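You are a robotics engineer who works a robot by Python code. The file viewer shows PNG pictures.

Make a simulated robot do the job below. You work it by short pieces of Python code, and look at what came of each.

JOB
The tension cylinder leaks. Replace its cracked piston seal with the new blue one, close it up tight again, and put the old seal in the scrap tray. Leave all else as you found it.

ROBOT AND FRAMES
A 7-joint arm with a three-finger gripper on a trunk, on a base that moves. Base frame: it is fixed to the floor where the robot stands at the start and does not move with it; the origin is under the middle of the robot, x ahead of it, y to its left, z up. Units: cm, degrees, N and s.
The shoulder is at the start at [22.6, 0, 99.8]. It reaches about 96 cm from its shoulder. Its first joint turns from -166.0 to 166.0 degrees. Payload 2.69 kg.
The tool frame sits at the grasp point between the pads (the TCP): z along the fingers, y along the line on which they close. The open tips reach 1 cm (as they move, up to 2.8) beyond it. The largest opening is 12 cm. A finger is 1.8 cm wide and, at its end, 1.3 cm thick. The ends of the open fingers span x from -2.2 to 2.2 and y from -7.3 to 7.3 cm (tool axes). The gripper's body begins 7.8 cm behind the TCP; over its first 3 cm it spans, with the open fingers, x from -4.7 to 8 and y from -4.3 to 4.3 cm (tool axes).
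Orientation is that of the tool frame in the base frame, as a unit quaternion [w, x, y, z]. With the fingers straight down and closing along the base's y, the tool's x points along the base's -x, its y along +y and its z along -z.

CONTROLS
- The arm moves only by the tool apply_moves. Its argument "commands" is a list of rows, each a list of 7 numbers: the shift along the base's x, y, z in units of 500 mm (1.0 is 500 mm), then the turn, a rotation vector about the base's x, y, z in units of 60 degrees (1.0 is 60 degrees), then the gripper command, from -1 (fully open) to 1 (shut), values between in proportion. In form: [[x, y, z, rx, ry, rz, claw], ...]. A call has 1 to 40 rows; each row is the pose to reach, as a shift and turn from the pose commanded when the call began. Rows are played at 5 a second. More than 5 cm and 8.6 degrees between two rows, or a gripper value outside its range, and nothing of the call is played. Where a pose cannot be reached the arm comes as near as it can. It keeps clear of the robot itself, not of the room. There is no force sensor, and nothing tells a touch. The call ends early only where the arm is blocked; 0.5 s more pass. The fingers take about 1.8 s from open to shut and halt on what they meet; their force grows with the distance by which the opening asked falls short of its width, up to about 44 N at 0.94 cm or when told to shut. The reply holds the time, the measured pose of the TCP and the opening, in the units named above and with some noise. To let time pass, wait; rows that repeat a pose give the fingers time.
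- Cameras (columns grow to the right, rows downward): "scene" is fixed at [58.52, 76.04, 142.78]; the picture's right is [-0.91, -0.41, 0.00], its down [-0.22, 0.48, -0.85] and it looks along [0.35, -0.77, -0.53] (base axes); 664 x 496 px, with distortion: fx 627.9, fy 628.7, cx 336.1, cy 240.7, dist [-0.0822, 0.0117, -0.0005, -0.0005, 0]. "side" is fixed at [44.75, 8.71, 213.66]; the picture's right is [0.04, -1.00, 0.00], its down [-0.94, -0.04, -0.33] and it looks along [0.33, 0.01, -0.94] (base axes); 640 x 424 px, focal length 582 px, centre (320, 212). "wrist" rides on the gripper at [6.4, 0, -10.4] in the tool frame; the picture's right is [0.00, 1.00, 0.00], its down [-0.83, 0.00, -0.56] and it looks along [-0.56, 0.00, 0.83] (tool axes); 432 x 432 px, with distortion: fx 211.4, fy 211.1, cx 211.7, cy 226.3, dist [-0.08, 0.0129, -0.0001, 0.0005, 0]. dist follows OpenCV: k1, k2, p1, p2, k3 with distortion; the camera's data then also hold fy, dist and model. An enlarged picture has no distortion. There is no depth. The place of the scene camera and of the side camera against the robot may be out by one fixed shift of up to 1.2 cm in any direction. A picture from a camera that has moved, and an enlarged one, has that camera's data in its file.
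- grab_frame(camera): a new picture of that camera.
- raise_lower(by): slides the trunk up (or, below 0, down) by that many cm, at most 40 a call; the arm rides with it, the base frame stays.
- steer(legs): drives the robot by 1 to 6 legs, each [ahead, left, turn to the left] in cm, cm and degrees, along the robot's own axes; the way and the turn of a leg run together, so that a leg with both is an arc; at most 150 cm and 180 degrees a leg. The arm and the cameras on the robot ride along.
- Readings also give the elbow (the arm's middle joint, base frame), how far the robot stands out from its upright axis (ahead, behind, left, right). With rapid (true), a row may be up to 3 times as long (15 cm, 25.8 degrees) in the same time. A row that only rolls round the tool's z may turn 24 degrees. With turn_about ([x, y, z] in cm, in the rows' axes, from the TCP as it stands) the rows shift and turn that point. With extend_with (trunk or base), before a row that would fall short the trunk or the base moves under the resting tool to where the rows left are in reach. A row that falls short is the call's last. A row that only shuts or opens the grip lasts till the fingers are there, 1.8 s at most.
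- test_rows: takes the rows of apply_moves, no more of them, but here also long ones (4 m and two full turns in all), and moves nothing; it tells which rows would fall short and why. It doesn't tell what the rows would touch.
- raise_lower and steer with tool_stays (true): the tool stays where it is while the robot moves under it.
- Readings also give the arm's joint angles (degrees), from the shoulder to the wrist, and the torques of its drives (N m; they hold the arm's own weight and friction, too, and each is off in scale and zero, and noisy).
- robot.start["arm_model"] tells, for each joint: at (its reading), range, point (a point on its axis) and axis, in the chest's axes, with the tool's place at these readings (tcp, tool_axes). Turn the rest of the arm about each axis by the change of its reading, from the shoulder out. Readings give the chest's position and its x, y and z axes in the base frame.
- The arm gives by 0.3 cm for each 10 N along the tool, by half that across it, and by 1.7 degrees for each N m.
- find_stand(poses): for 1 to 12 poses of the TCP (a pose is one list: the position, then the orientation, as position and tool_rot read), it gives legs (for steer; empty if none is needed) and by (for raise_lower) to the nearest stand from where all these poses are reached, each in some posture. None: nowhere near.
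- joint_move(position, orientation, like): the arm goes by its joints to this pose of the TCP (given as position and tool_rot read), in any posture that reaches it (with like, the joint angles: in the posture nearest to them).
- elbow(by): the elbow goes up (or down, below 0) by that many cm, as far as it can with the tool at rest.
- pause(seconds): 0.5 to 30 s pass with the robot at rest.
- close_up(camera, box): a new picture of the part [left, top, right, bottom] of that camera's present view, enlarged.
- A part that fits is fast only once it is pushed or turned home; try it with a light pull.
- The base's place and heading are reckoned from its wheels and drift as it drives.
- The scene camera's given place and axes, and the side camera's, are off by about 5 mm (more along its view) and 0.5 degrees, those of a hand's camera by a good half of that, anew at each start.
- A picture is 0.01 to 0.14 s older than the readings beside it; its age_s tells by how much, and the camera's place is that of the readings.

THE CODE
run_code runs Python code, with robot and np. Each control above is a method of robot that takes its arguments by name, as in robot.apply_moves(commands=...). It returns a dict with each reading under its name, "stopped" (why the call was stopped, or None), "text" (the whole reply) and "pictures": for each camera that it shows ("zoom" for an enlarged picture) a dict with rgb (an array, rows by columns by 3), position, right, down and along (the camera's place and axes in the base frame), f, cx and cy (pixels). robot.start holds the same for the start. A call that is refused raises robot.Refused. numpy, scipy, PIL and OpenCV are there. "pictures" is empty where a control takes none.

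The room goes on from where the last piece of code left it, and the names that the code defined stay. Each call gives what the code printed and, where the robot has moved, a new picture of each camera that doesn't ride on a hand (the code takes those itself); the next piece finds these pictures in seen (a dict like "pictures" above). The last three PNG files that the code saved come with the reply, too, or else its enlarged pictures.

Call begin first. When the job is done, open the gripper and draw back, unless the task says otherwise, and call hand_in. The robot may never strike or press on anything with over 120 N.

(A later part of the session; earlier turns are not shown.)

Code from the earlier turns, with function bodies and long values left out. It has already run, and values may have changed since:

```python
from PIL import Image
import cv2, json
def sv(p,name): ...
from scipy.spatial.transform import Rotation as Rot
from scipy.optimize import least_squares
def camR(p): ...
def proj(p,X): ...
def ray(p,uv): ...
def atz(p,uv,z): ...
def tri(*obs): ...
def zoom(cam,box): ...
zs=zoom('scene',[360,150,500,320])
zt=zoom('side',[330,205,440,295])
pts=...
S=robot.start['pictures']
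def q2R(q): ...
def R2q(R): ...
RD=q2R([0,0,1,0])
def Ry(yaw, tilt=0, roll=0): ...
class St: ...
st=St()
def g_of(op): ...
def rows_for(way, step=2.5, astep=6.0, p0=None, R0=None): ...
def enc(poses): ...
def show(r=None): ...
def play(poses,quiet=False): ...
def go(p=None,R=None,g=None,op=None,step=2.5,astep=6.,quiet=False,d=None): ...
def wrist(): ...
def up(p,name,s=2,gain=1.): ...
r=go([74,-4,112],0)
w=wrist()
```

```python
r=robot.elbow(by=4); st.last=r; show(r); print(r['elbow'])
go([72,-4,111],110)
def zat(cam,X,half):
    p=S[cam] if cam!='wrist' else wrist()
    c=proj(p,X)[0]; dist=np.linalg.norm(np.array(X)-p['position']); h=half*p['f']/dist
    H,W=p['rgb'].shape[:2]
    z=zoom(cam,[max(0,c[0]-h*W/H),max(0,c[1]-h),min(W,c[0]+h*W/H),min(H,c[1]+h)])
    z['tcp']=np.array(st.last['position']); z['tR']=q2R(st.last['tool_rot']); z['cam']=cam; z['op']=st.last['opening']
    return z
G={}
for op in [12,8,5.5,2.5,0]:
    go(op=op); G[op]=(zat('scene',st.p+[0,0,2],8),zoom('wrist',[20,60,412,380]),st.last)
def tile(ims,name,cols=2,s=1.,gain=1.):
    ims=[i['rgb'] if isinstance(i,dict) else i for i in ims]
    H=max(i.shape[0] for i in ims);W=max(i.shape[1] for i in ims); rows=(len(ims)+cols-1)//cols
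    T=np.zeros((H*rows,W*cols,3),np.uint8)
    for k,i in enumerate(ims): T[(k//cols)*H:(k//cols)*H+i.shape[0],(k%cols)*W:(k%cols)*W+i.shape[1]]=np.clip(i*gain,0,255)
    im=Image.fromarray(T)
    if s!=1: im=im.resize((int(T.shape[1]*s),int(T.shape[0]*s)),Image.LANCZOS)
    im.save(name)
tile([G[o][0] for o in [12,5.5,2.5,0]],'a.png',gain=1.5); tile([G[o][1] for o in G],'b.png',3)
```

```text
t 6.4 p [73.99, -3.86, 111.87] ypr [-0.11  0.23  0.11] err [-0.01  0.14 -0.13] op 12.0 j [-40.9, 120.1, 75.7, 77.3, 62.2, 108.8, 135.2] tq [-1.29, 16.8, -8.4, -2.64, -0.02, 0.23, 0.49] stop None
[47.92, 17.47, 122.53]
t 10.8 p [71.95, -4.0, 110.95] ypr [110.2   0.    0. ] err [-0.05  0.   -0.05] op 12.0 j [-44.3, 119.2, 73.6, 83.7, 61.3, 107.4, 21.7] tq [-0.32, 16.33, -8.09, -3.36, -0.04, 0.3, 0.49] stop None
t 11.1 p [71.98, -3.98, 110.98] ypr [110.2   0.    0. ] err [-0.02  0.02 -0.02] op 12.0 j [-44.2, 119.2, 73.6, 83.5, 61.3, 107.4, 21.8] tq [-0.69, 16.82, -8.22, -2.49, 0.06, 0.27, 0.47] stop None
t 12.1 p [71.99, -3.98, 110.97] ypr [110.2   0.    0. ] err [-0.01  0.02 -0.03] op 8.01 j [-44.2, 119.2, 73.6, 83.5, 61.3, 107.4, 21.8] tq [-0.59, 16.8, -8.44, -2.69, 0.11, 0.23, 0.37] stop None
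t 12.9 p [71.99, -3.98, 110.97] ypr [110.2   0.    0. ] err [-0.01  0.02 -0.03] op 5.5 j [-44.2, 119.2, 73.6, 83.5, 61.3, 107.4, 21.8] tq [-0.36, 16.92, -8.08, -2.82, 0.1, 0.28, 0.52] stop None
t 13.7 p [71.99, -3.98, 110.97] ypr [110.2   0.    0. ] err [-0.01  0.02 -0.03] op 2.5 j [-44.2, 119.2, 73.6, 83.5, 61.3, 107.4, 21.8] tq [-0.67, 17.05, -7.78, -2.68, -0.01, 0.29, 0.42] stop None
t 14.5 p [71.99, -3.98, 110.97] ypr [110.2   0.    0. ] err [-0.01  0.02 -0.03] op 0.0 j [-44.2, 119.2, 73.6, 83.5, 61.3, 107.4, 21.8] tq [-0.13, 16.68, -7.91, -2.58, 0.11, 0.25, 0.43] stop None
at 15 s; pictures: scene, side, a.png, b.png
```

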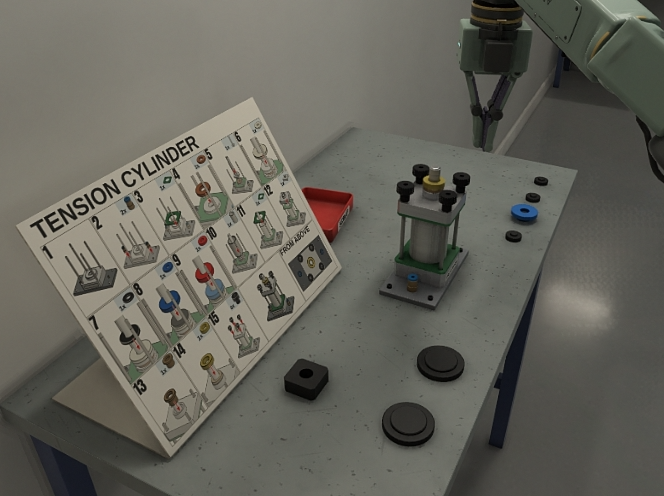

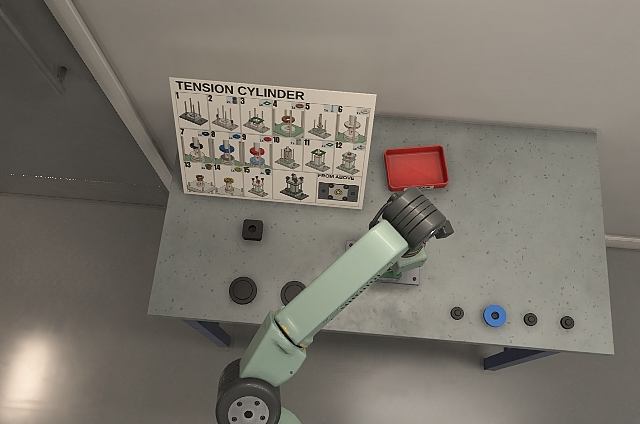

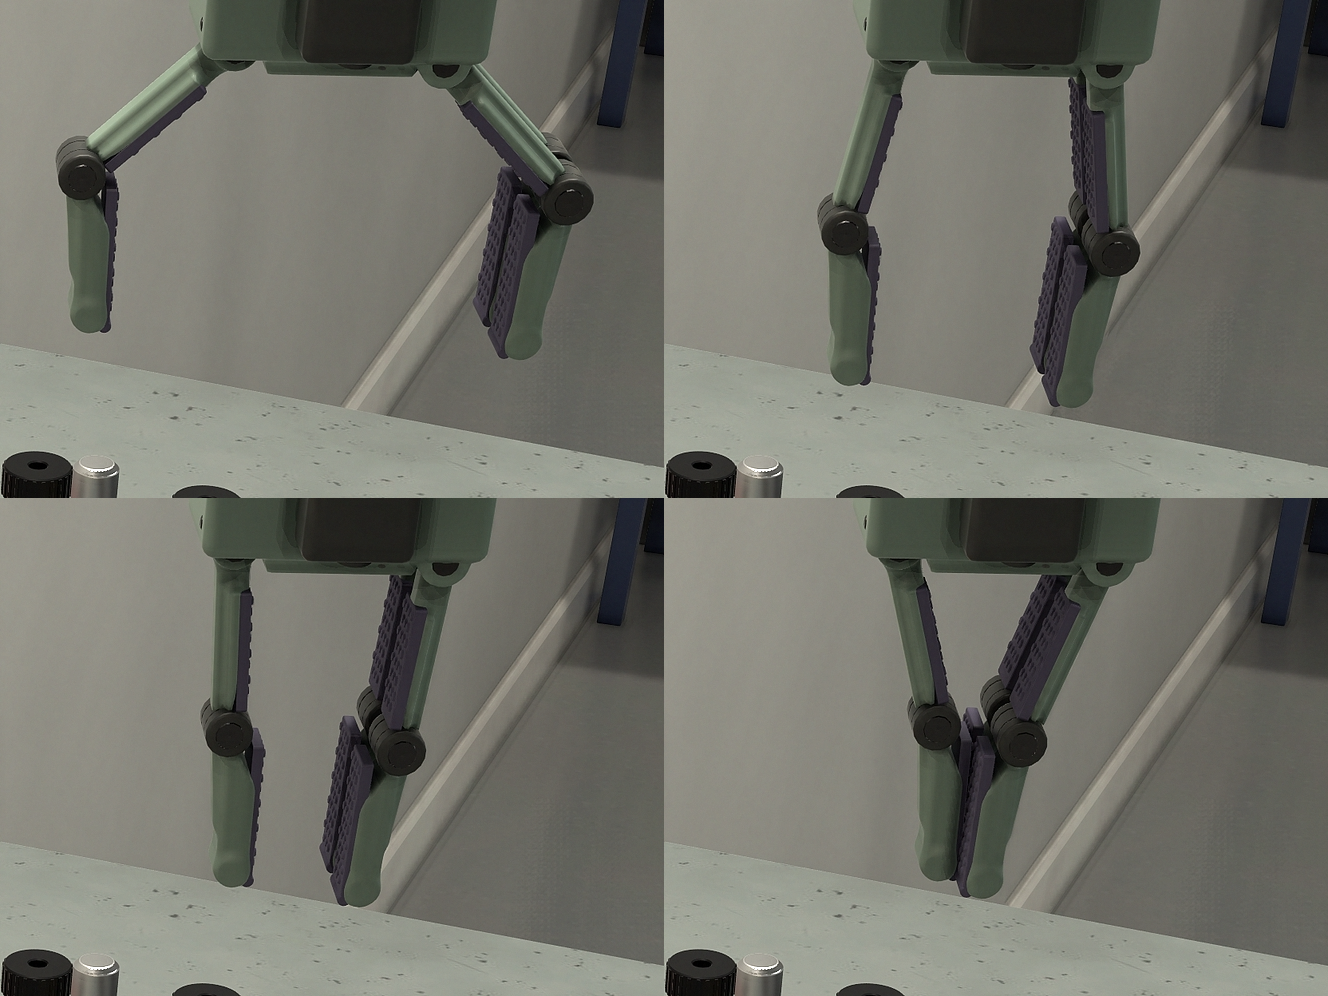

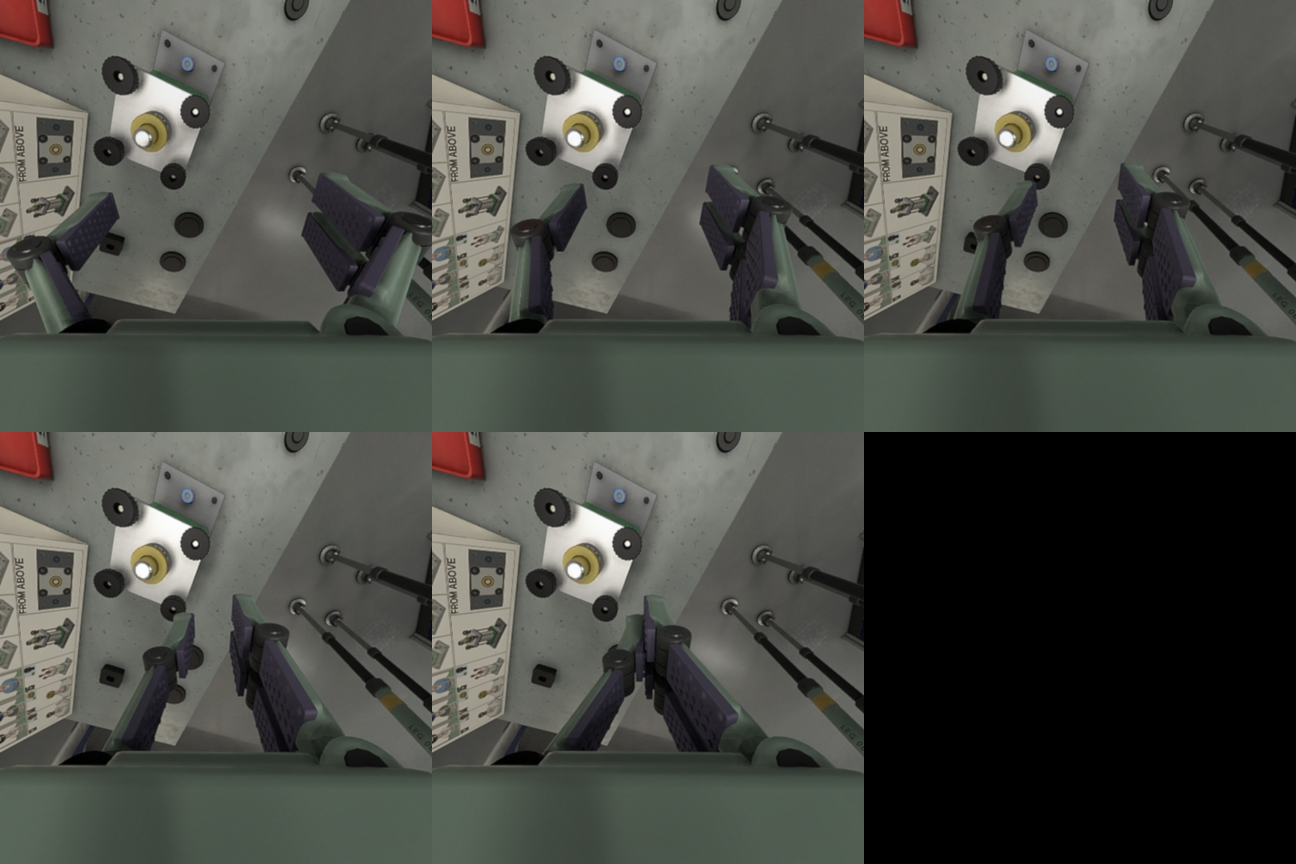

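```python
for k,a,b in [('TL',(16,226),(170,77)),('TR',(251,97),(377,95)),('BR',(341,268),(362,209)),('BL',(169,457),(184,193)),('tray fr',(353,195),(448,185))]:
    print(k,tri((S['scene'],a),(S['side'],b)))
V=[]
def view(X=(78.6,-4.05,101),half=7):
    robot.pause(seconds=0.5); st.last=robot.pause(seconds=0.5)
    w=wrist(); z=zat('wrist',X,half); V.append((w,z))
go(op=12)
for p,yaw in [([78.6,-4,110],90),([78.6,-4,110],135),([77,-4,110],180),([78.6,-4,110],225),([78.6,-4,110],270),([78.6,-1,112],300),([78.6,-8,109],45),([78.6,-4,110],0),([82,-4,109],-30)]:
    if yaw==45: go([78.6,-4,111],170,astep=8,quiet=True)
    go(p,yaw,astep=8); view()
tile([v[1] for v in V],'a.png',3); tile([v[0] for v in V],'b.png',3)
```

```text
TL (array([108.48 ,  41.411, 111.919]), [0.026, 0.026])
TR (array([106.198,  -0.313, 111.811]), [0.238, 0.238])
BR (array([91.155,  0.703, 86.209]), [0.239, 0.239])
BL (array([93.413, 42.463, 86.605]), [0.227, 0.227])
tray fr (array([ 97.235, -19.006,  88.355]), [0.416, 0.416])
t 16.5 p [71.99, -3.98, 110.97] ypr [110.2   0.    0. ] err [-0.01  0.02 -0.03] op 11.97 j [-44.2, 119.2, 73.6, 83.5, 61.3, 107.4, 21.8] tq [-0.35, 17.07, -8.08, -3.2, 0.02, 0.27, 0.46] stop None
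t 17.6 p [78.47, -3.9, 109.97] ypr [90.   -0.16 -0.16] err [-0.13  0.1  -0.03] op 11.97 j [-34.3, 115.8, 77.6, 68.3, 69.3, 110.0, 49.5] tq [-0.99, 20.2, -7.86, -1.3, 0.13, 0.29, 0.48] stop None
t 20.1 p [78.52, -3.86, 109.97] ypr [135.08  -0.19  -0.17] err [-0.08  0.14 -0.03] op 11.97 j [-34.8, 118.9, 82.0, 68.0, 65.1, 107.3, 5.9] tq [0.13, 19.98, -7.4, -2.55, -0.13, 0.18, 0.36] stop None
t 22.7 p [77.12, -3.95, 109.89] ypr [-179.77   -0.11   -0.11] err [ 0.12  0.05 -0.11] op 11.97 j [-37.7, 120.9, 82.6, 72.5, 62.0, 105.2, -40.9] tq [-0.33, 18.5, -7.25, -3.22, -0.07, 0.21, 0.48] stop None
t 25.3 p [78.7, -3.89, 110.03] ypr [-134.82   -0.17   -0.19] err [0.1  0.11 0.03] op 11.97 j [-34.9, 120.4, 84.4, 67.8, 62.9, 105.8, -83.4] tq [-0.66, 19.6, -7.4, -2.46, 0.12, 0.21, 0.49] stop None
t 27.9 p [78.69, -3.95, 109.89] ypr [-89.51  -0.08  -0.08] err [ 0.09  0.05 -0.11] op 11.97 j [-35.1, 120.7, 84.4, 68.0, 62.5, 105.6, -128.7] tq [-0.49, 19.32, -6.95, -3.44, 0.08, 0.34, 0.41] stop None
t 30.2 p [78.67, -0.91, 112.08] ypr [-60.1   -0.06  -0.1 ] err [0.07 0.09 0.08] op 11.97 j [-37.2, 124.3, 87.4, 64.9, 58.9, 105.8, -152.8] tq [0.1, 19.5, -6.85, -3.16, 0.17, 0.29, 0.41] stop None
t 38.7 p [78.63, -7.92, 109.01] ypr [45.13 -0.36 -0.03] err [0.03 0.08 0.01] op 11.97 j [-29.1, 111.5, 73.1, 68.5, 75.1, 112.8, 89.3] tq [-0.46, 19.5, -8.16, -0.39, 0.05, 0.25, 0.46] stop None
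t 41.3 p [78.59, -3.92, 109.98] ypr [0.11 0.11 0.  ] err [-0.01  0.08 -0.02] op 11.97 j [-33.2, 111.7, 72.0, 68.3, 74.8, 113.9, 138.1] tq [0.01, 20.15, -7.23, -0.19, 0.18, 0.29, 0.36] stop None
t 43.6 p [81.79, -3.93, 108.99] ypr [-29.55  -0.27   0.31] err [-0.21  0.07 -0.01] op 11.97 j [-27.9, 109.6, 71.6, 59.9, 81.5, 115.1, 172.5] tq [-1.05, 22.17, -6.35, 0.42, 0.18, 0.14, 0.38] stop None
at 45 s; pictures: scene, side, a.png, b.png
```

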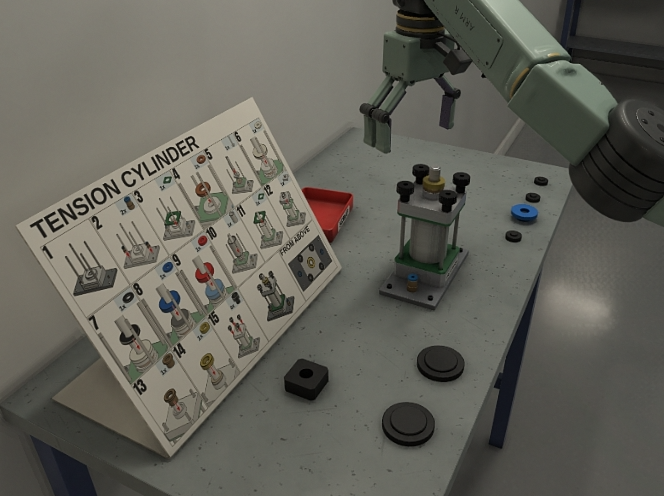

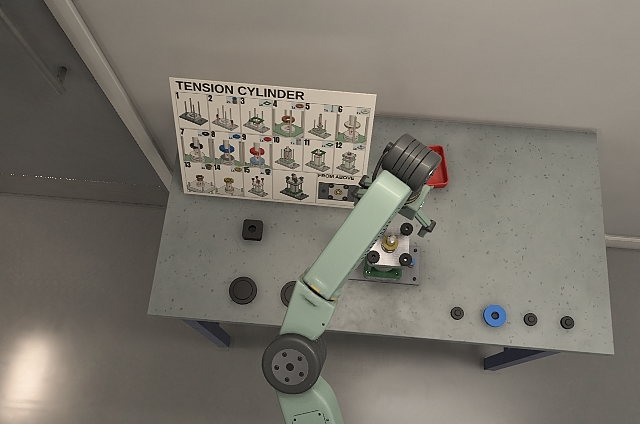

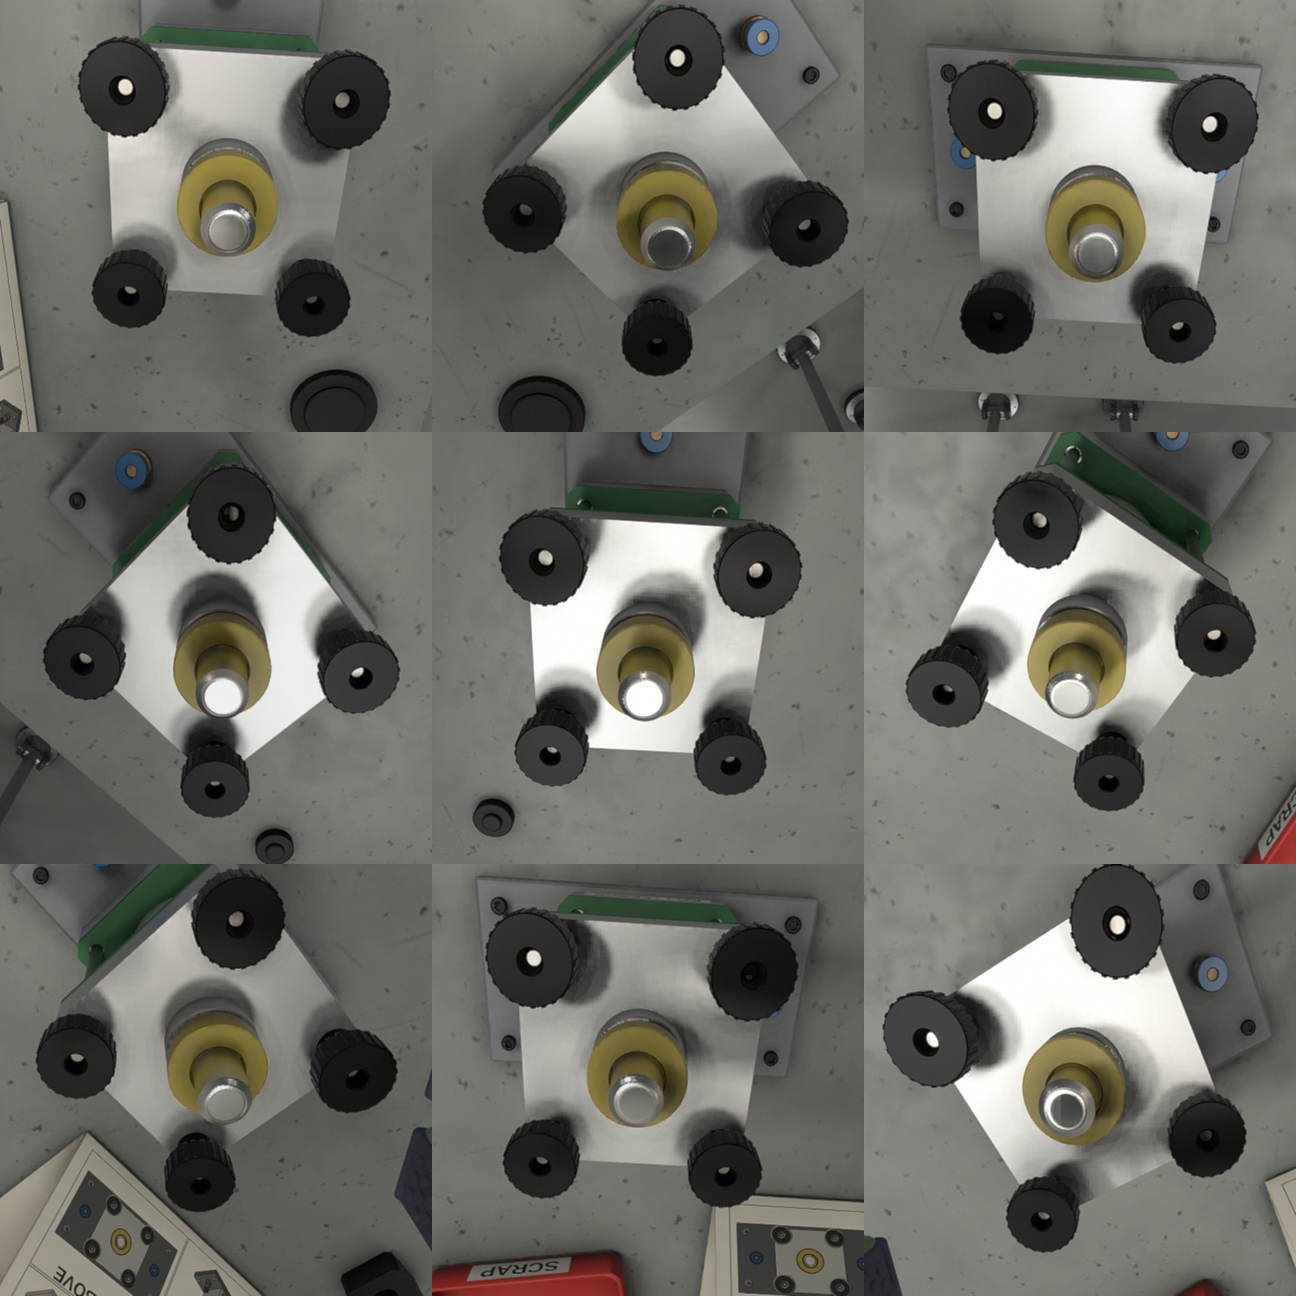

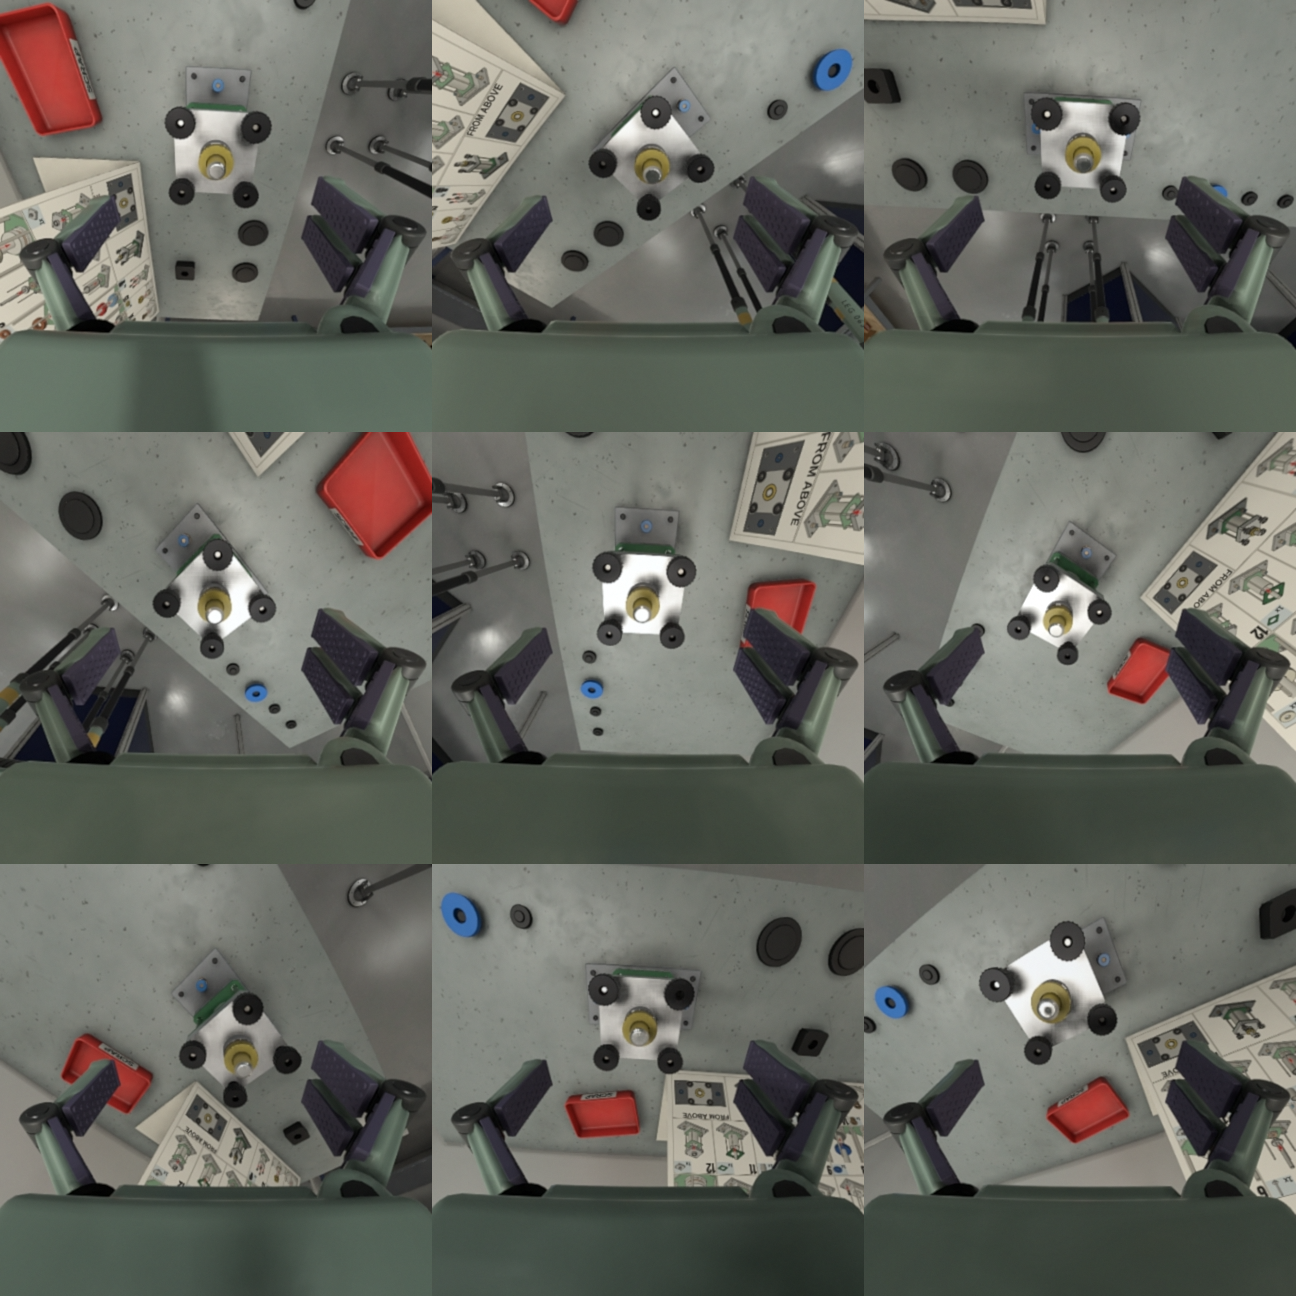

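```python
def rect(p,c,half,n=300):
    # top view, picture right = -y, up = +x
    u=np.linspace(half,-half,n); X,Y=np.meshgrid(c[0]+u,c[1]+u,indexing='ij')
    P=np.stack([X.ravel(),Y.ravel(),np.full(X.size,c[2])],1); uv=proj(p,P).astype(np.float32)
    return cv2.remap(p['rgb'],uv[:,0].reshape(n,n),uv[:,1].reshape(n,n),cv2.INTER_CUBIC)
def samp(im,uv):
    uv=uv.astype(np.float32); return cv2.remap(im.astype(np.float32),uv[...,0],uv[...,1],cv2.INTER_LINEAR)
def circ(c,r,n=72,a0=0,a1=360):
    a=np.radians(np.linspace(a0,a1,n,endpoint=(a1-a0<360))); return np.stack([c[0]+r*np.cos(a),c[1]+r*np.sin(a),np.full(n,c[2])],1)
# manual hole centres in the tile picture
hand={0:[(123,88),(343,100),(129,294),(312,304)],1:[(677,57),(524,211),(806,225),(657,342)],2:[(991,111),(1213,125),(996,318),(1179,330)],
3:[(231,516),(82,662),(360,676),(214,788)],4:[(542,559),(757,572),(550,755),(730,765)],5:[(1036,523),(1215,637),(946,692),(1109,781)],
6:[(237,920),(75,1062),(353,1077),(199,1184)],7:[(531,959),(754,973),(540,1164),(724,1175)],8:[(1117,923),(927,1040),(1208,1137),(1041,1219)]}
N0=np.array([[81.92,-0.985,102.2],[81.61,-7.386,102.2],[75.56,-0.7,102.2],[75.27,-7.09,102.2]])
obs=[]
for i,l in hand.items():
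    z=V[i][1]
    for u,v in l:
        uv=np.array([u-432*(i%3),v-432*(i//3)],float); X=atz(z,uv,102.2); k=int(np.argmin(np.linalg.norm(N0-X,axis=1))); obs.append([i,k,uv])
for k in range(4): print(k,tri(*[(V[i][1],uv) for i,kk,uv in obs if kk==k]))
ims=[]
for i,k,uv in obs:
    X=atz(V[i][1],uv,102.2); im=rect(V[i][1],X,1.6,160); im=np.clip(im*2.5,0,255).astype(np.uint8)
    cv2.circle(im,(80,80),int(1.2*50),(255,0,0),1); cv2.drawMarker(im,(80,80),(0,255,0),cv2.MARKER_CROSS,8); ims.append(im)
tile(ims,'a.png',8)
for w,z in V[:3]:
    print(w['tR'].inv().apply(z['position']-w['tcp']), w['tR'].inv().apply(camR(z)), z['f'],z['cx'],z['cy'])
```

```text
0 (array([ 81.758,  -1.385, 101.047]), [0.2, 0.163, 0.072, 0.051, 0.147, 0.273, 0.181, 0.087, 0.213])
1 (array([ 81.449,  -7.879, 101.087]), [0.212, 0.085, 0.078, 0.044, 0.204, 0.309, 0.214, 0.157, 0.169])
2 (array([ 75.289,  -1.08 , 101.011]), [0.134, 0.135, 0.082, 0.033, 0.148, 0.237, 0.135, 0.198, 0.188])
3 (array([ 74.971,  -7.584, 101.021]), [0.146, 0.062, 0.073, 0.032, 0.185, 0.319, 0.196, 0.19, 0.192])
[  6.551  -0.171 -10.288] [[ 0.002  1.    -0.002]
 [-0.833  0.    -0.554]
 [-0.554  0.003  0.833]] 601.0 215.2 387.9
[  6.422  -0.043 -10.347] [[ 0.004  1.    -0.002]
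 [-0.83   0.002 -0.557]
 [-0.557  0.003  0.83 ]] 604.8 210.6 391.9
[  6.379  -0.071 -10.423] [[ 0.006  1.    -0.   ]
 [-0.833  0.005 -0.553]
 [-0.553  0.003  0.833]] 583.4 210.8 428.7
at 45 s; pictures: a.png
```

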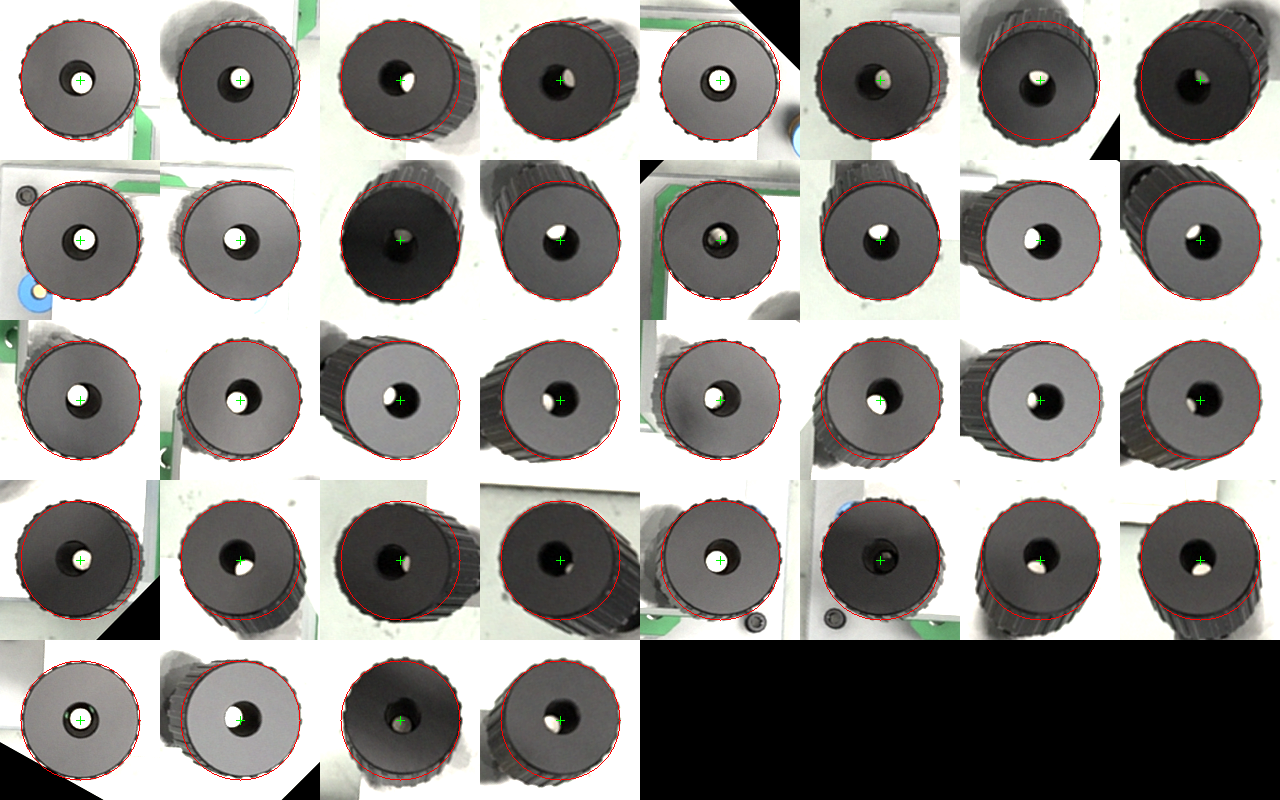

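```python
cmd=[([78.6,-4,110],90),([78.6,-4,110],135),([77,-4,110],180),([78.6,-4,110],225),([78.6,-4,110],270),([78.6,-1,112],300),([78.6,-8,109],45),([78.6,-4,110],0),([82,-4,109],-30)]
Rm=np.array([[0,1,0],[-0.832,0,-0.5548],[-0.5548,0,0.832]]); tm=np.array([6.4,0,-10.4])
u,s,vt=np.linalg.svd(Rm); Rm=u@vt
for (w,z),(p,y) in zip(V,cmd):
    Rt=Rot.from_matrix(camR(z).T@Rm); pt=z['position']-Rt.apply(tm)
    print('read',w['tcp']-p,np.degrees((w['tR']*Ry(y).inv()).as_rotvec()),'cam',pt-p,np.degrees((Rt*Ry(y).inv()).as_rotvec()),w['position']-z['position'])
# refine hole centres: dark disc edge r~0.36 and the top's edge r~1.13
def fithole(p,X):
    best=None
    g=p['rgb'].astype(np.float32).mean(2)
    a=np.radians(np.arange(0,360,6.)); 
    def score(d,r):
        P=lambda rr: np.stack([X[0]+d[0]+rr*np.cos(a),X[1]+d[1]+rr*np.sin(a),np.full(len(a),X[2])],1)
        o=samp(g,proj(p,P(r+0.03))[None])[0]; i=samp(g,proj(p,P(r-0.03))[None])[0]
        return np.clip((o-i)/(o+i+1),-0.0,0.3).mean()
    c=np.zeros(2)
    for stp,n in [(0.03,7),(0.008,4)]:
        L=[(score(c+[dx*stp,dy*stp],0.355),dx,dy) for dx in range(-n,n+1) for dy in range(-n,n+1)]
        s,dx,dy=max(L); c=c+[dx*stp,dy*stp]
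    return X+[c[0],c[1],0],s
ims=[]
for o in obs:
    i,k,uv=o; X,s=fithole(V[i][1],atz(V[i][1],uv,102.2)); o[2]=proj(V[i][1],X)[0]
    im=rect(V[i][1],X,1.6,160); im=np.clip(im*2.5,0,255).astype(np.uint8)
    cv2.circle(im,(80,80),int(1.2*50),(255,0,0),1); cv2.drawMarker(im,(80,80),(0,255,0),cv2.MARKER_CROSS,8); ims.append(im)
tile(ims,'a.png',8)
for k in range(4): print(k,tri(*[(V[i][1],uv) for i,kk,uv in obs if kk==k]))
```

```text
read [-0.15  0.12 -0.01] [ 0.162 -0.162  0.162] cam [-0.01  -0.041 -0.128] [ 0.103 -0.05   0.258] [0. 0. 0.]
read [ 0.09  0.1  -0.05] [ 0.15   0.062 -0.028] cam [ 0.084  0.108 -0.083] [0.206 0.256 0.182] [0. 0. 0.]
read [ 0.12  0.03 -0.1 ] [0.115 0.115 0.   ] cam [ 0.126  0.062 -0.094] [ 0.115 -0.033  0.35 ] [0. 0. 0.]
read [0.08 0.1  0.05] [ 0.062  0.15  -0.078] cam [ 0.079  0.111 -0.084] [-0.006  0.323  0.162] [0. 0. 0.]
read [ 0.05  0.04 -0.08] [0.    0.162 0.081] cam [ 0.009 -0.109 -0.068] [-0.103  0.057  0.355] [0. 0. 0.]
read [ 0.03  0.1  -0.11] [ 0.115  0.198 -0.001] cam [0.242 0.088 0.049] [0.127 0.154 0.316] [0. 0. 0.]
read [0.04 0.08 0.  ] [ 0.299 -0.124  0.284] cam [-0.022  0.07  -0.127] [ 0.327 -0.212  0.578] [0. 0. 0.]
read [ 0.11 -0.03 -0.1 ] [0.    0.115 0.229] cam [-0.016 -0.001 -0.03 ] [0.047 0.087 0.449] [0. 0. 0.]
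read [-0.21  0.08 -0.02] [ 0.162 -0.281  0.565] cam [-0.104  0.076 -0.121] [ 0.143 -0.378  0.817] [0. 0. 0.]
0 (array([ 81.746,  -1.395, 101.256]), [0.185, 0.149, 0.1, 0.039, 0.142, 0.28, 0.208, 0.115, 0.18])
1 (array([ 81.428,  -7.855, 101.284]), [0.207, 0.098, 0.076, 0.066, 0.177, 0.29, 0.219, 0.146, 0.189])
2 (array([ 75.291,  -1.097, 101.231]), [0.182, 0.121, 0.107, 0.038, 0.17, 0.259, 0.198, 0.162, 0.197])
3 (array([ 74.979,  -7.54 , 101.298]), [0.165, 0.108, 0.098, 0.041, 0.179, 0.262, 0.2, 0.165, 0.21])
at 45 s; pictures: a.png
```

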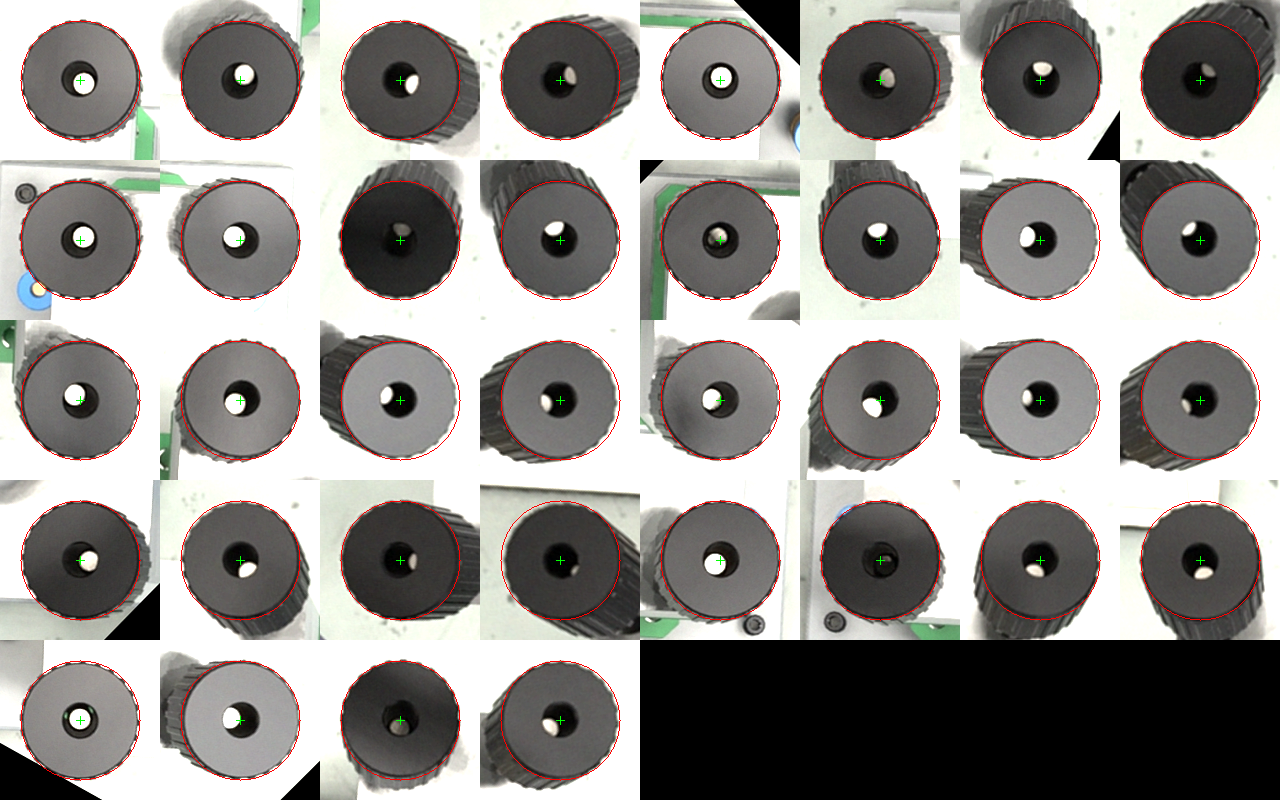

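```python
def campose(z):
    Rt=Rot.from_matrix(camR(z).T@Rm); return z['position']-Rt.apply(tm),Rt
go([78.6,-4,109],45,astep=8)
ref=None
for i in range(12):
    r=robot.pause(seconds=0.5); z=zoom('wrist',[160,100,268,208]); pt,Rt=campose(z)
    g=z['rgb'].astype(np.float32).mean(2)
    if ref is None: ref=g
    sh=cv2.phaseCorrelate(ref,g,cv2.createHanningWindow(g.shape[::-1],cv2.CV_32F))[0]
    print(r['t'],np.array(r['position'])-st.p,pt-st.p,np.degrees((Rt*st.R.inv()).as_rotvec()),'img shift cm',np.array(sh)*19/z['f'],r['joint angles'],r['chest position'])
```

```text
t 47.0 p [78.56, -3.88, 108.98] ypr [45.28 -0.17 -0.19] err [-0.04  0.12 -0.02] op 11.97 j [-34.8, 113.8, 76.1, 70.1, 71.3, 110.0, 93.1] tq [-0.61, 20.03, -7.87, -1.34, -0.01, 0.28, 0.55] stop None
47.5 [-0.03  0.09 -0.02] [ 0.107 -0.012 -0.129] [-0.035 -0.169  0.241] img shift cm [-0. -0.] [-34.7, 113.8, 76.1, 70.0, 71.2, 110.0, 93.4] [12.57, 0.02, 103.73]
48.0 [-0.03  0.09 -0.02] [ 0.107 -0.015 -0.141] [-0.044 -0.159  0.217] img shift cm [-0. -0.] [-34.7, 113.7, 76.1, 70.0, 71.2, 110.1, 93.4] [12.57, 0.02, 103.73]
48.5 [-0.03  0.09 -0.02] [ 0.108 -0.015 -0.14 ] [-0.044 -0.166  0.216] img shift cm [ 0.001 -0.   ] [-34.7, 113.7, 76.1, 70.0, 71.2, 110.0, 93.4] [12.57, 0.02, 103.73]
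49.0 [-0.03  0.09 -0.02] [ 0.109 -0.016 -0.13 ] [-0.043 -0.169  0.211] img shift cm [ 0.001 -0.001] [-34.7, 113.7, 76.1, 70.0, 71.2, 110.0, 93.4] [12.57, 0.02, 103.73]
49.6 [-0.03  0.09 -0.02] [ 0.109 -0.015 -0.14 ] [-0.043 -0.167  0.212] img shift cm [ 0.001 -0.001] [-34.7, 113.7, 76.1, 70.0, 71.2, 110.0, 93.4] [12.57, 0.02, 103.73]
50.1 [-0.03  0.09 -0.02] [ 0.109 -0.015 -0.14 ] [-0.043 -0.167  0.212] img shift cm [ 0.    -0.001] [-34.7, 113.7, 76.1, 70.0, 71.2, 110.0, 93.4] [12.57, 0.02, 103.73]
50.6 [-0.03  0.09 -0.02] [ 0.109 -0.015 -0.14 ] [-0.043 -0.167  0.212] img shift cm [ 0.    -0.001] [-34.7, 113.7, 76.1, 70.0, 71.2, 110.0, 93.4] [12.57, 0.02, 103.73]
51.1 [-0.03  0.09 -0.02] [ 0.109 -0.015 -0.14 ] [-0.043 -0.167  0.212] img shift cm [ 0.    -0.001] [-34.7, 113.7, 76.1, 70.0, 71.2, 110.0, 93.4] [12.57, 0.02, 103.73]
51.6 [-0.03  0.09 -0.02] [ 0.109 -0.015 -0.14 ] [-0.041 -0.167  0.21 ] img shift cm [-0.001 -0.001] [-34.7, 113.7, 76.1, 70.0, 71.2, 110.0, 93.4] [12.57, 0.02, 103.73]
52.1 [-0.03  0.09 -0.02] [ 0.109 -0.015 -0.14 ] [-0.041 -0.167  0.21 ] img shift cm [ 0.    -0.002] [-34.7, 113.7, 76.1, 70.0, 71.2, 110.0, 93.4] [12.57, 0.02, 103.73]
52.6 [-0.03  0.09 -0.02] [ 0.109 -0.015 -0.14 ] [-0.041 -0.165  0.209] img shift cm [ 0.    -0.002] [-34.7, 113.7, 76.1, 70.0, 71.2, 110.0, 93.4] [12.57, 0.02, 103.73]
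53.1 [-0.03  0.09 -0.02] [ 0.109 -0.015 -0.14 ] [-0.041 -0.165  0.209] img shift cm [ 0.    -0.001] [-34.7, 113.7, 76.1, 70.0, 71.2, 110.0, 93.4] [12.57, 0.02, 103.73]
at 53 s; pictures: scene, side, 124_zoom.png, 126_zoom.png, 128_zoom.png
```

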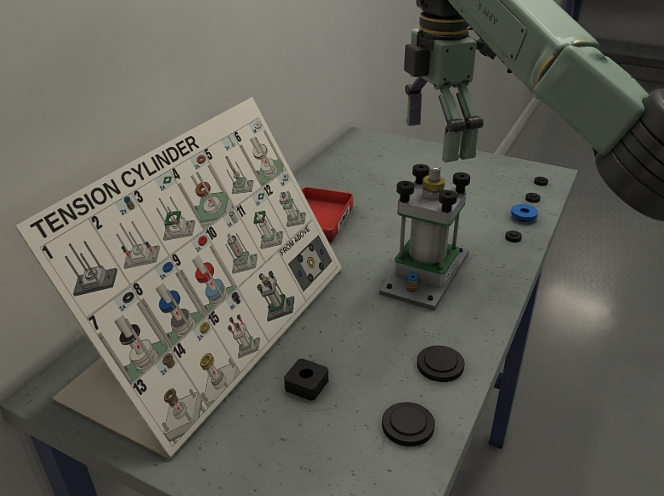

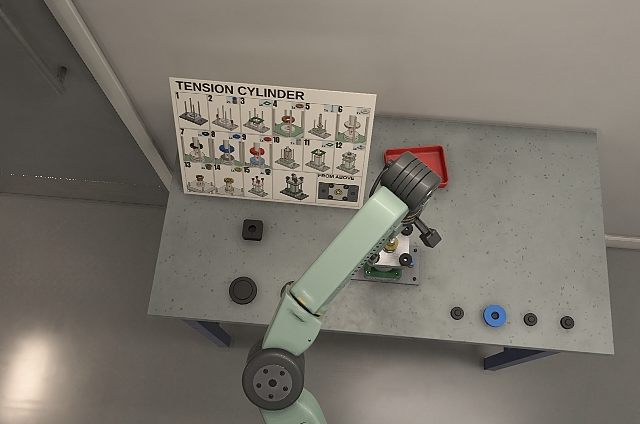

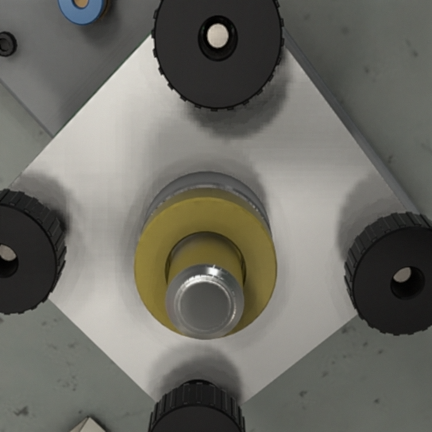

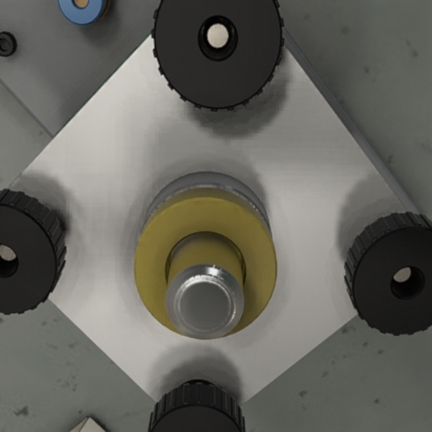

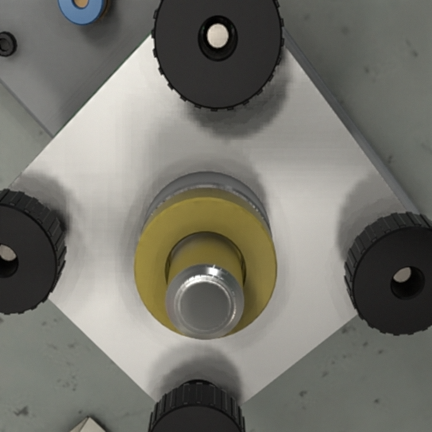

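```python
def mkcam(p,pt,Rt,m):
    q=dict(p); Rc=(Rt*Rot.from_rotvec(np.radians(m[3:]))).as_matrix()@Rm.T
    q['position']=pt+Rt.apply(tm+m[:3]); q['right'],q['down'],q['along']=Rc.T; return q
def srcs(i):
    w,z=V[i]; pc,Rc=campose(z)
    return {'cmd':(np.array(cmd[i][0],float),Ry(cmd[i][1])),'read':(w['tcp'],w['tR']),'pic':(pc,Rc)}
def square(c):
    a=np.radians(c[3]); h=c[4]/2; M=np.array([[np.cos(a),-np.sin(a)],[np.sin(a),np.cos(a)]])
    return np.array([list(c[:2]+M@np.array(s)*h)+[c[2]] for s in [(1,1),(1,-1),(-1,1),(-1,-1)]])
for src in ['cmd','read','pic','avg']:
    P=[]
    for i in range(9):
        s=srcs(i)
        if src=='avg': P.append((np.mean([v[0] for v in s.values()],0),Rot.concatenate([v[1] for v in s.values()]).mean()))
        else: P.append(s[src])
    def res(x):
        m=x[:6]; N=square(x[6:11]); out=[]
        cams=[mkcam(V[i][1],*P[i],m) for i in range(9)]
        for i,k,uv in obs: out+=list((proj(cams[i],N[k])[0]-uv)/cams[i]['f']*19/0.05)
        return np.r_[out,m[:3]/0.3,m[3:]/0.3]
    s=least_squares(res,np.r_[np.zeros(6),78.4,-4.5,101.3,-2.7,6.4]); print(src,s.x,'rms cm',np.sqrt((s.fun[:-6]**2).mean())*0.05)
```

```text
cmd [  0.024  -0.256  -0.     -0.231   0.307  -0.288  78.304  -4.532 100.927  -2.981   6.584] rms cm 0.04270205439995728
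read [ -0.109  -0.142   0.062   0.125   0.079  -0.497  78.328  -4.442 101.433  -2.554   6.388] rms cm 0.044529193524192955
pic [ -0.199  -0.073  -0.141   0.065   0.634   0.41   78.342  -4.479 101.259  -3.226   6.476] rms cm 0.06420834772120664
avg [ -0.096  -0.159  -0.029  -0.023   0.33   -0.124  78.325  -4.484 101.228  -2.922   6.477] rms cm 0.028059117050643824
at 53 s; pictures: none, as the robot has not moved
```

```python
def view(X,half=7):
    st.last=robot.pause(seconds=0.5)
    w=wrist(); z=zat('wrist',X,half); V.append((w,z)); cmd.append((list(st.p),float((st.R*RD.inv()).as_euler('ZYX',degrees=True)[0])))
go([72,-18,109],0,astep=8)
for p,yaw,X in [([69,-24,97],0,(67.5,-24.5,86)),([67.5,-32,96],90,(67.3,-32,86)),([67,-40,97],0,(66.8,-40,86)),([66,-40,97],170,(66.8,-40,86)),([66,-25,97],180,(67.5,-24.5,86)),([82,-22,98],90,(82,-22,85))]:
    go(p,yaw,astep=8); view(X,8)
go([76,-18,110],30,astep=8); go([72,14,110],0,astep=8)
for p,yaw,X in [([72,20,98],0,(70.6,20.5,86)),([70,21,98],90,(70.6,20.5,86)),([68,21,98],180,(70.6,20.5,86)),([80,24,98],90,(84.6,25.3,87)),([83,25,98],0,(84.6,25.3,87))]:
    go(p,yaw,astep=8); view(X,10 if X[0]<80 else 6)
tile([v[1] for v in V[9:]],'a.png',4); tile([v[0] for v in V[9:]],'b.png',4)
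```

```text
t 55.1 p [72.05, -17.88, 108.87] ypr [ 0.34 -0.11  0.11] err [ 0.05  0.12 -0.13] op 11.97 j [-23.7, 112.5, 71.8, 79.3, 70.0, 110.9, 116.8] tq [-1.32, 18.99, -8.68, -1.07, 0.0, 0.33, 0.4] stop None
t 56.7 p [69.05, -24.05, 96.95] ypr [ 0.46 -0.    0.34] err [ 0.05 -0.05 -0.05] op 11.97 j [-20.6, 104.4, 79.0, 92.5, 75.2, 100.2, 105.1] tq [-0.99, 18.27, -9.67, -0.77, 0.02, 0.29, 0.43] stop None
t 60.0 p [67.47, -31.96, 95.89] ypr [90.16 -0.32 -0.  ] err [-0.03  0.04 -0.11] op 11.97 j [-9.7, 112.0, 89.7, 86.0, 68.1, 92.0, 13.1] tq [-0.65, 18.73, -9.33, -2.02, -0.12, 0.16, 0.41] stop None
t 63.4 p [66.9, -39.99, 96.88] ypr [-0.34 -0.   -0.11] err [-0.1   0.01 -0.12] op 11.97 j [3.8, 106.0, 84.9, 73.3, 76.0, 99.1, 101.3] tq [-0.69, 20.95, -8.85, -0.53, -0.05, 0.34, 0.38] stop None
t 68.7 p [66.04, -39.96, 96.97] ypr [170.02  -0.12  -0.1 ] err [ 0.04  0.04 -0.03] op 11.97 j [3.4, 112.2, 92.5, 75.0, 67.9, 93.5, -68.5] tq [-1.13, 20.9, -9.02, -2.51, 0.01, 0.23, 0.5] stop None
t 70.8 p [66.01, -24.94, 97.01] ypr [-180.      0.34    0.23] err [0.01 0.06 0.01] op 11.97 j [-22.3, 111.9, 83.8, 97.6, 67.7, 92.6, -77.2] tq [-0.26, 17.66, -8.88, -2.47, 0.01, 0.22, 0.5] stop None
t 74.1 p [81.99, -21.9, 98.0] ypr [89.84  0.    0.  ] err [-0.01  0.1   0.  ] op 11.97 j [-10.9, 104.5, 83.5, 60.2, 80.5, 102.7, 39.0] tq [-1.15, 22.4, -8.33, 0.6, 0.1, 0.26, 0.39] stop None
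t 76.6 p [75.93, -17.89, 109.99] ypr [30.13  0.03 -0.11] err [-0.07  0.11 -0.01] op 11.97 j [-18.3, 111.9, 72.0, 67.8, 75.1, 113.8, 93.9] tq [-0.05, 20.42, -7.36, -0.36, 0.11, 0.23, 0.5] stop None
t 79.7 p [72.06, 13.89, 109.95] ypr [-0.11  0.11 -0.  ] err [ 0.06 -0.11 -0.05] op 11.97 j [-59.4, 110.3, 66.9, 80.8, 71.6, 114.7, 150.4] tq [-0.57, 18.94, -8.08, -0.8, 0.18, 0.33, 0.43] stop None
t 81.3 p [71.92, 19.98, 97.86] ypr [-0.11  0.23 -0.  ] err [-0.08 -0.02 -0.14] op 11.97 j [-68.1, 102.7, 76.4, 89.3, 77.1, 103.6, 155.8] tq [-0.46, 18.53, -9.22, -0.38, 0.25, 0.18, 0.41] stop None
t 84.6 p [70.02, 21.07, 97.96] ypr [90.32 -0.    0.16] err [ 0.02  0.07 -0.04] op 11.97 j [-73.0, 109.5, 82.2, 92.5, 70.0, 96.7, 67.7] tq [-0.75, 17.7, -9.44, -1.38, 0.02, 0.32, 0.45] stop None
t 88.0 p [68.2, 21.1, 97.93] ypr [-179.54    0.11    0.  ] err [ 0.2   0.1  -0.07] op 11.97 j [-76.6, 112.0, 82.9, 96.6, 67.3, 94.1, -22.5] tq [-0.28, 17.72, -9.1, -2.23, 0.06, 0.15, 0.41] stop None
t 91.3 p [79.96, 24.13, 98.04] ypr [90.    0.32  0.16] err [-0.04  0.13  0.04] op 11.97 j [-55.9, 104.9, 83.5, 63.8, 79.0, 102.2, 80.0] tq [-1.49, 22.43, -8.41, -0.32, 0.12, 0.25, 0.42] stop None
t 94.7 p [82.86, 25.02, 97.9] ypr [ 2.86 -0.23 -0.01] err [-0.14  0.02 -0.1 ] op 11.97 j [-49.6, 102.3, 80.4, 52.8, 85.8, 104.8, 172.4] tq [0.27, 24.44, -7.17, 0.46, 0.06, 0.31, 0.44] stop None
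at 95 s; pictures: scene, side, a.png, b.png
```

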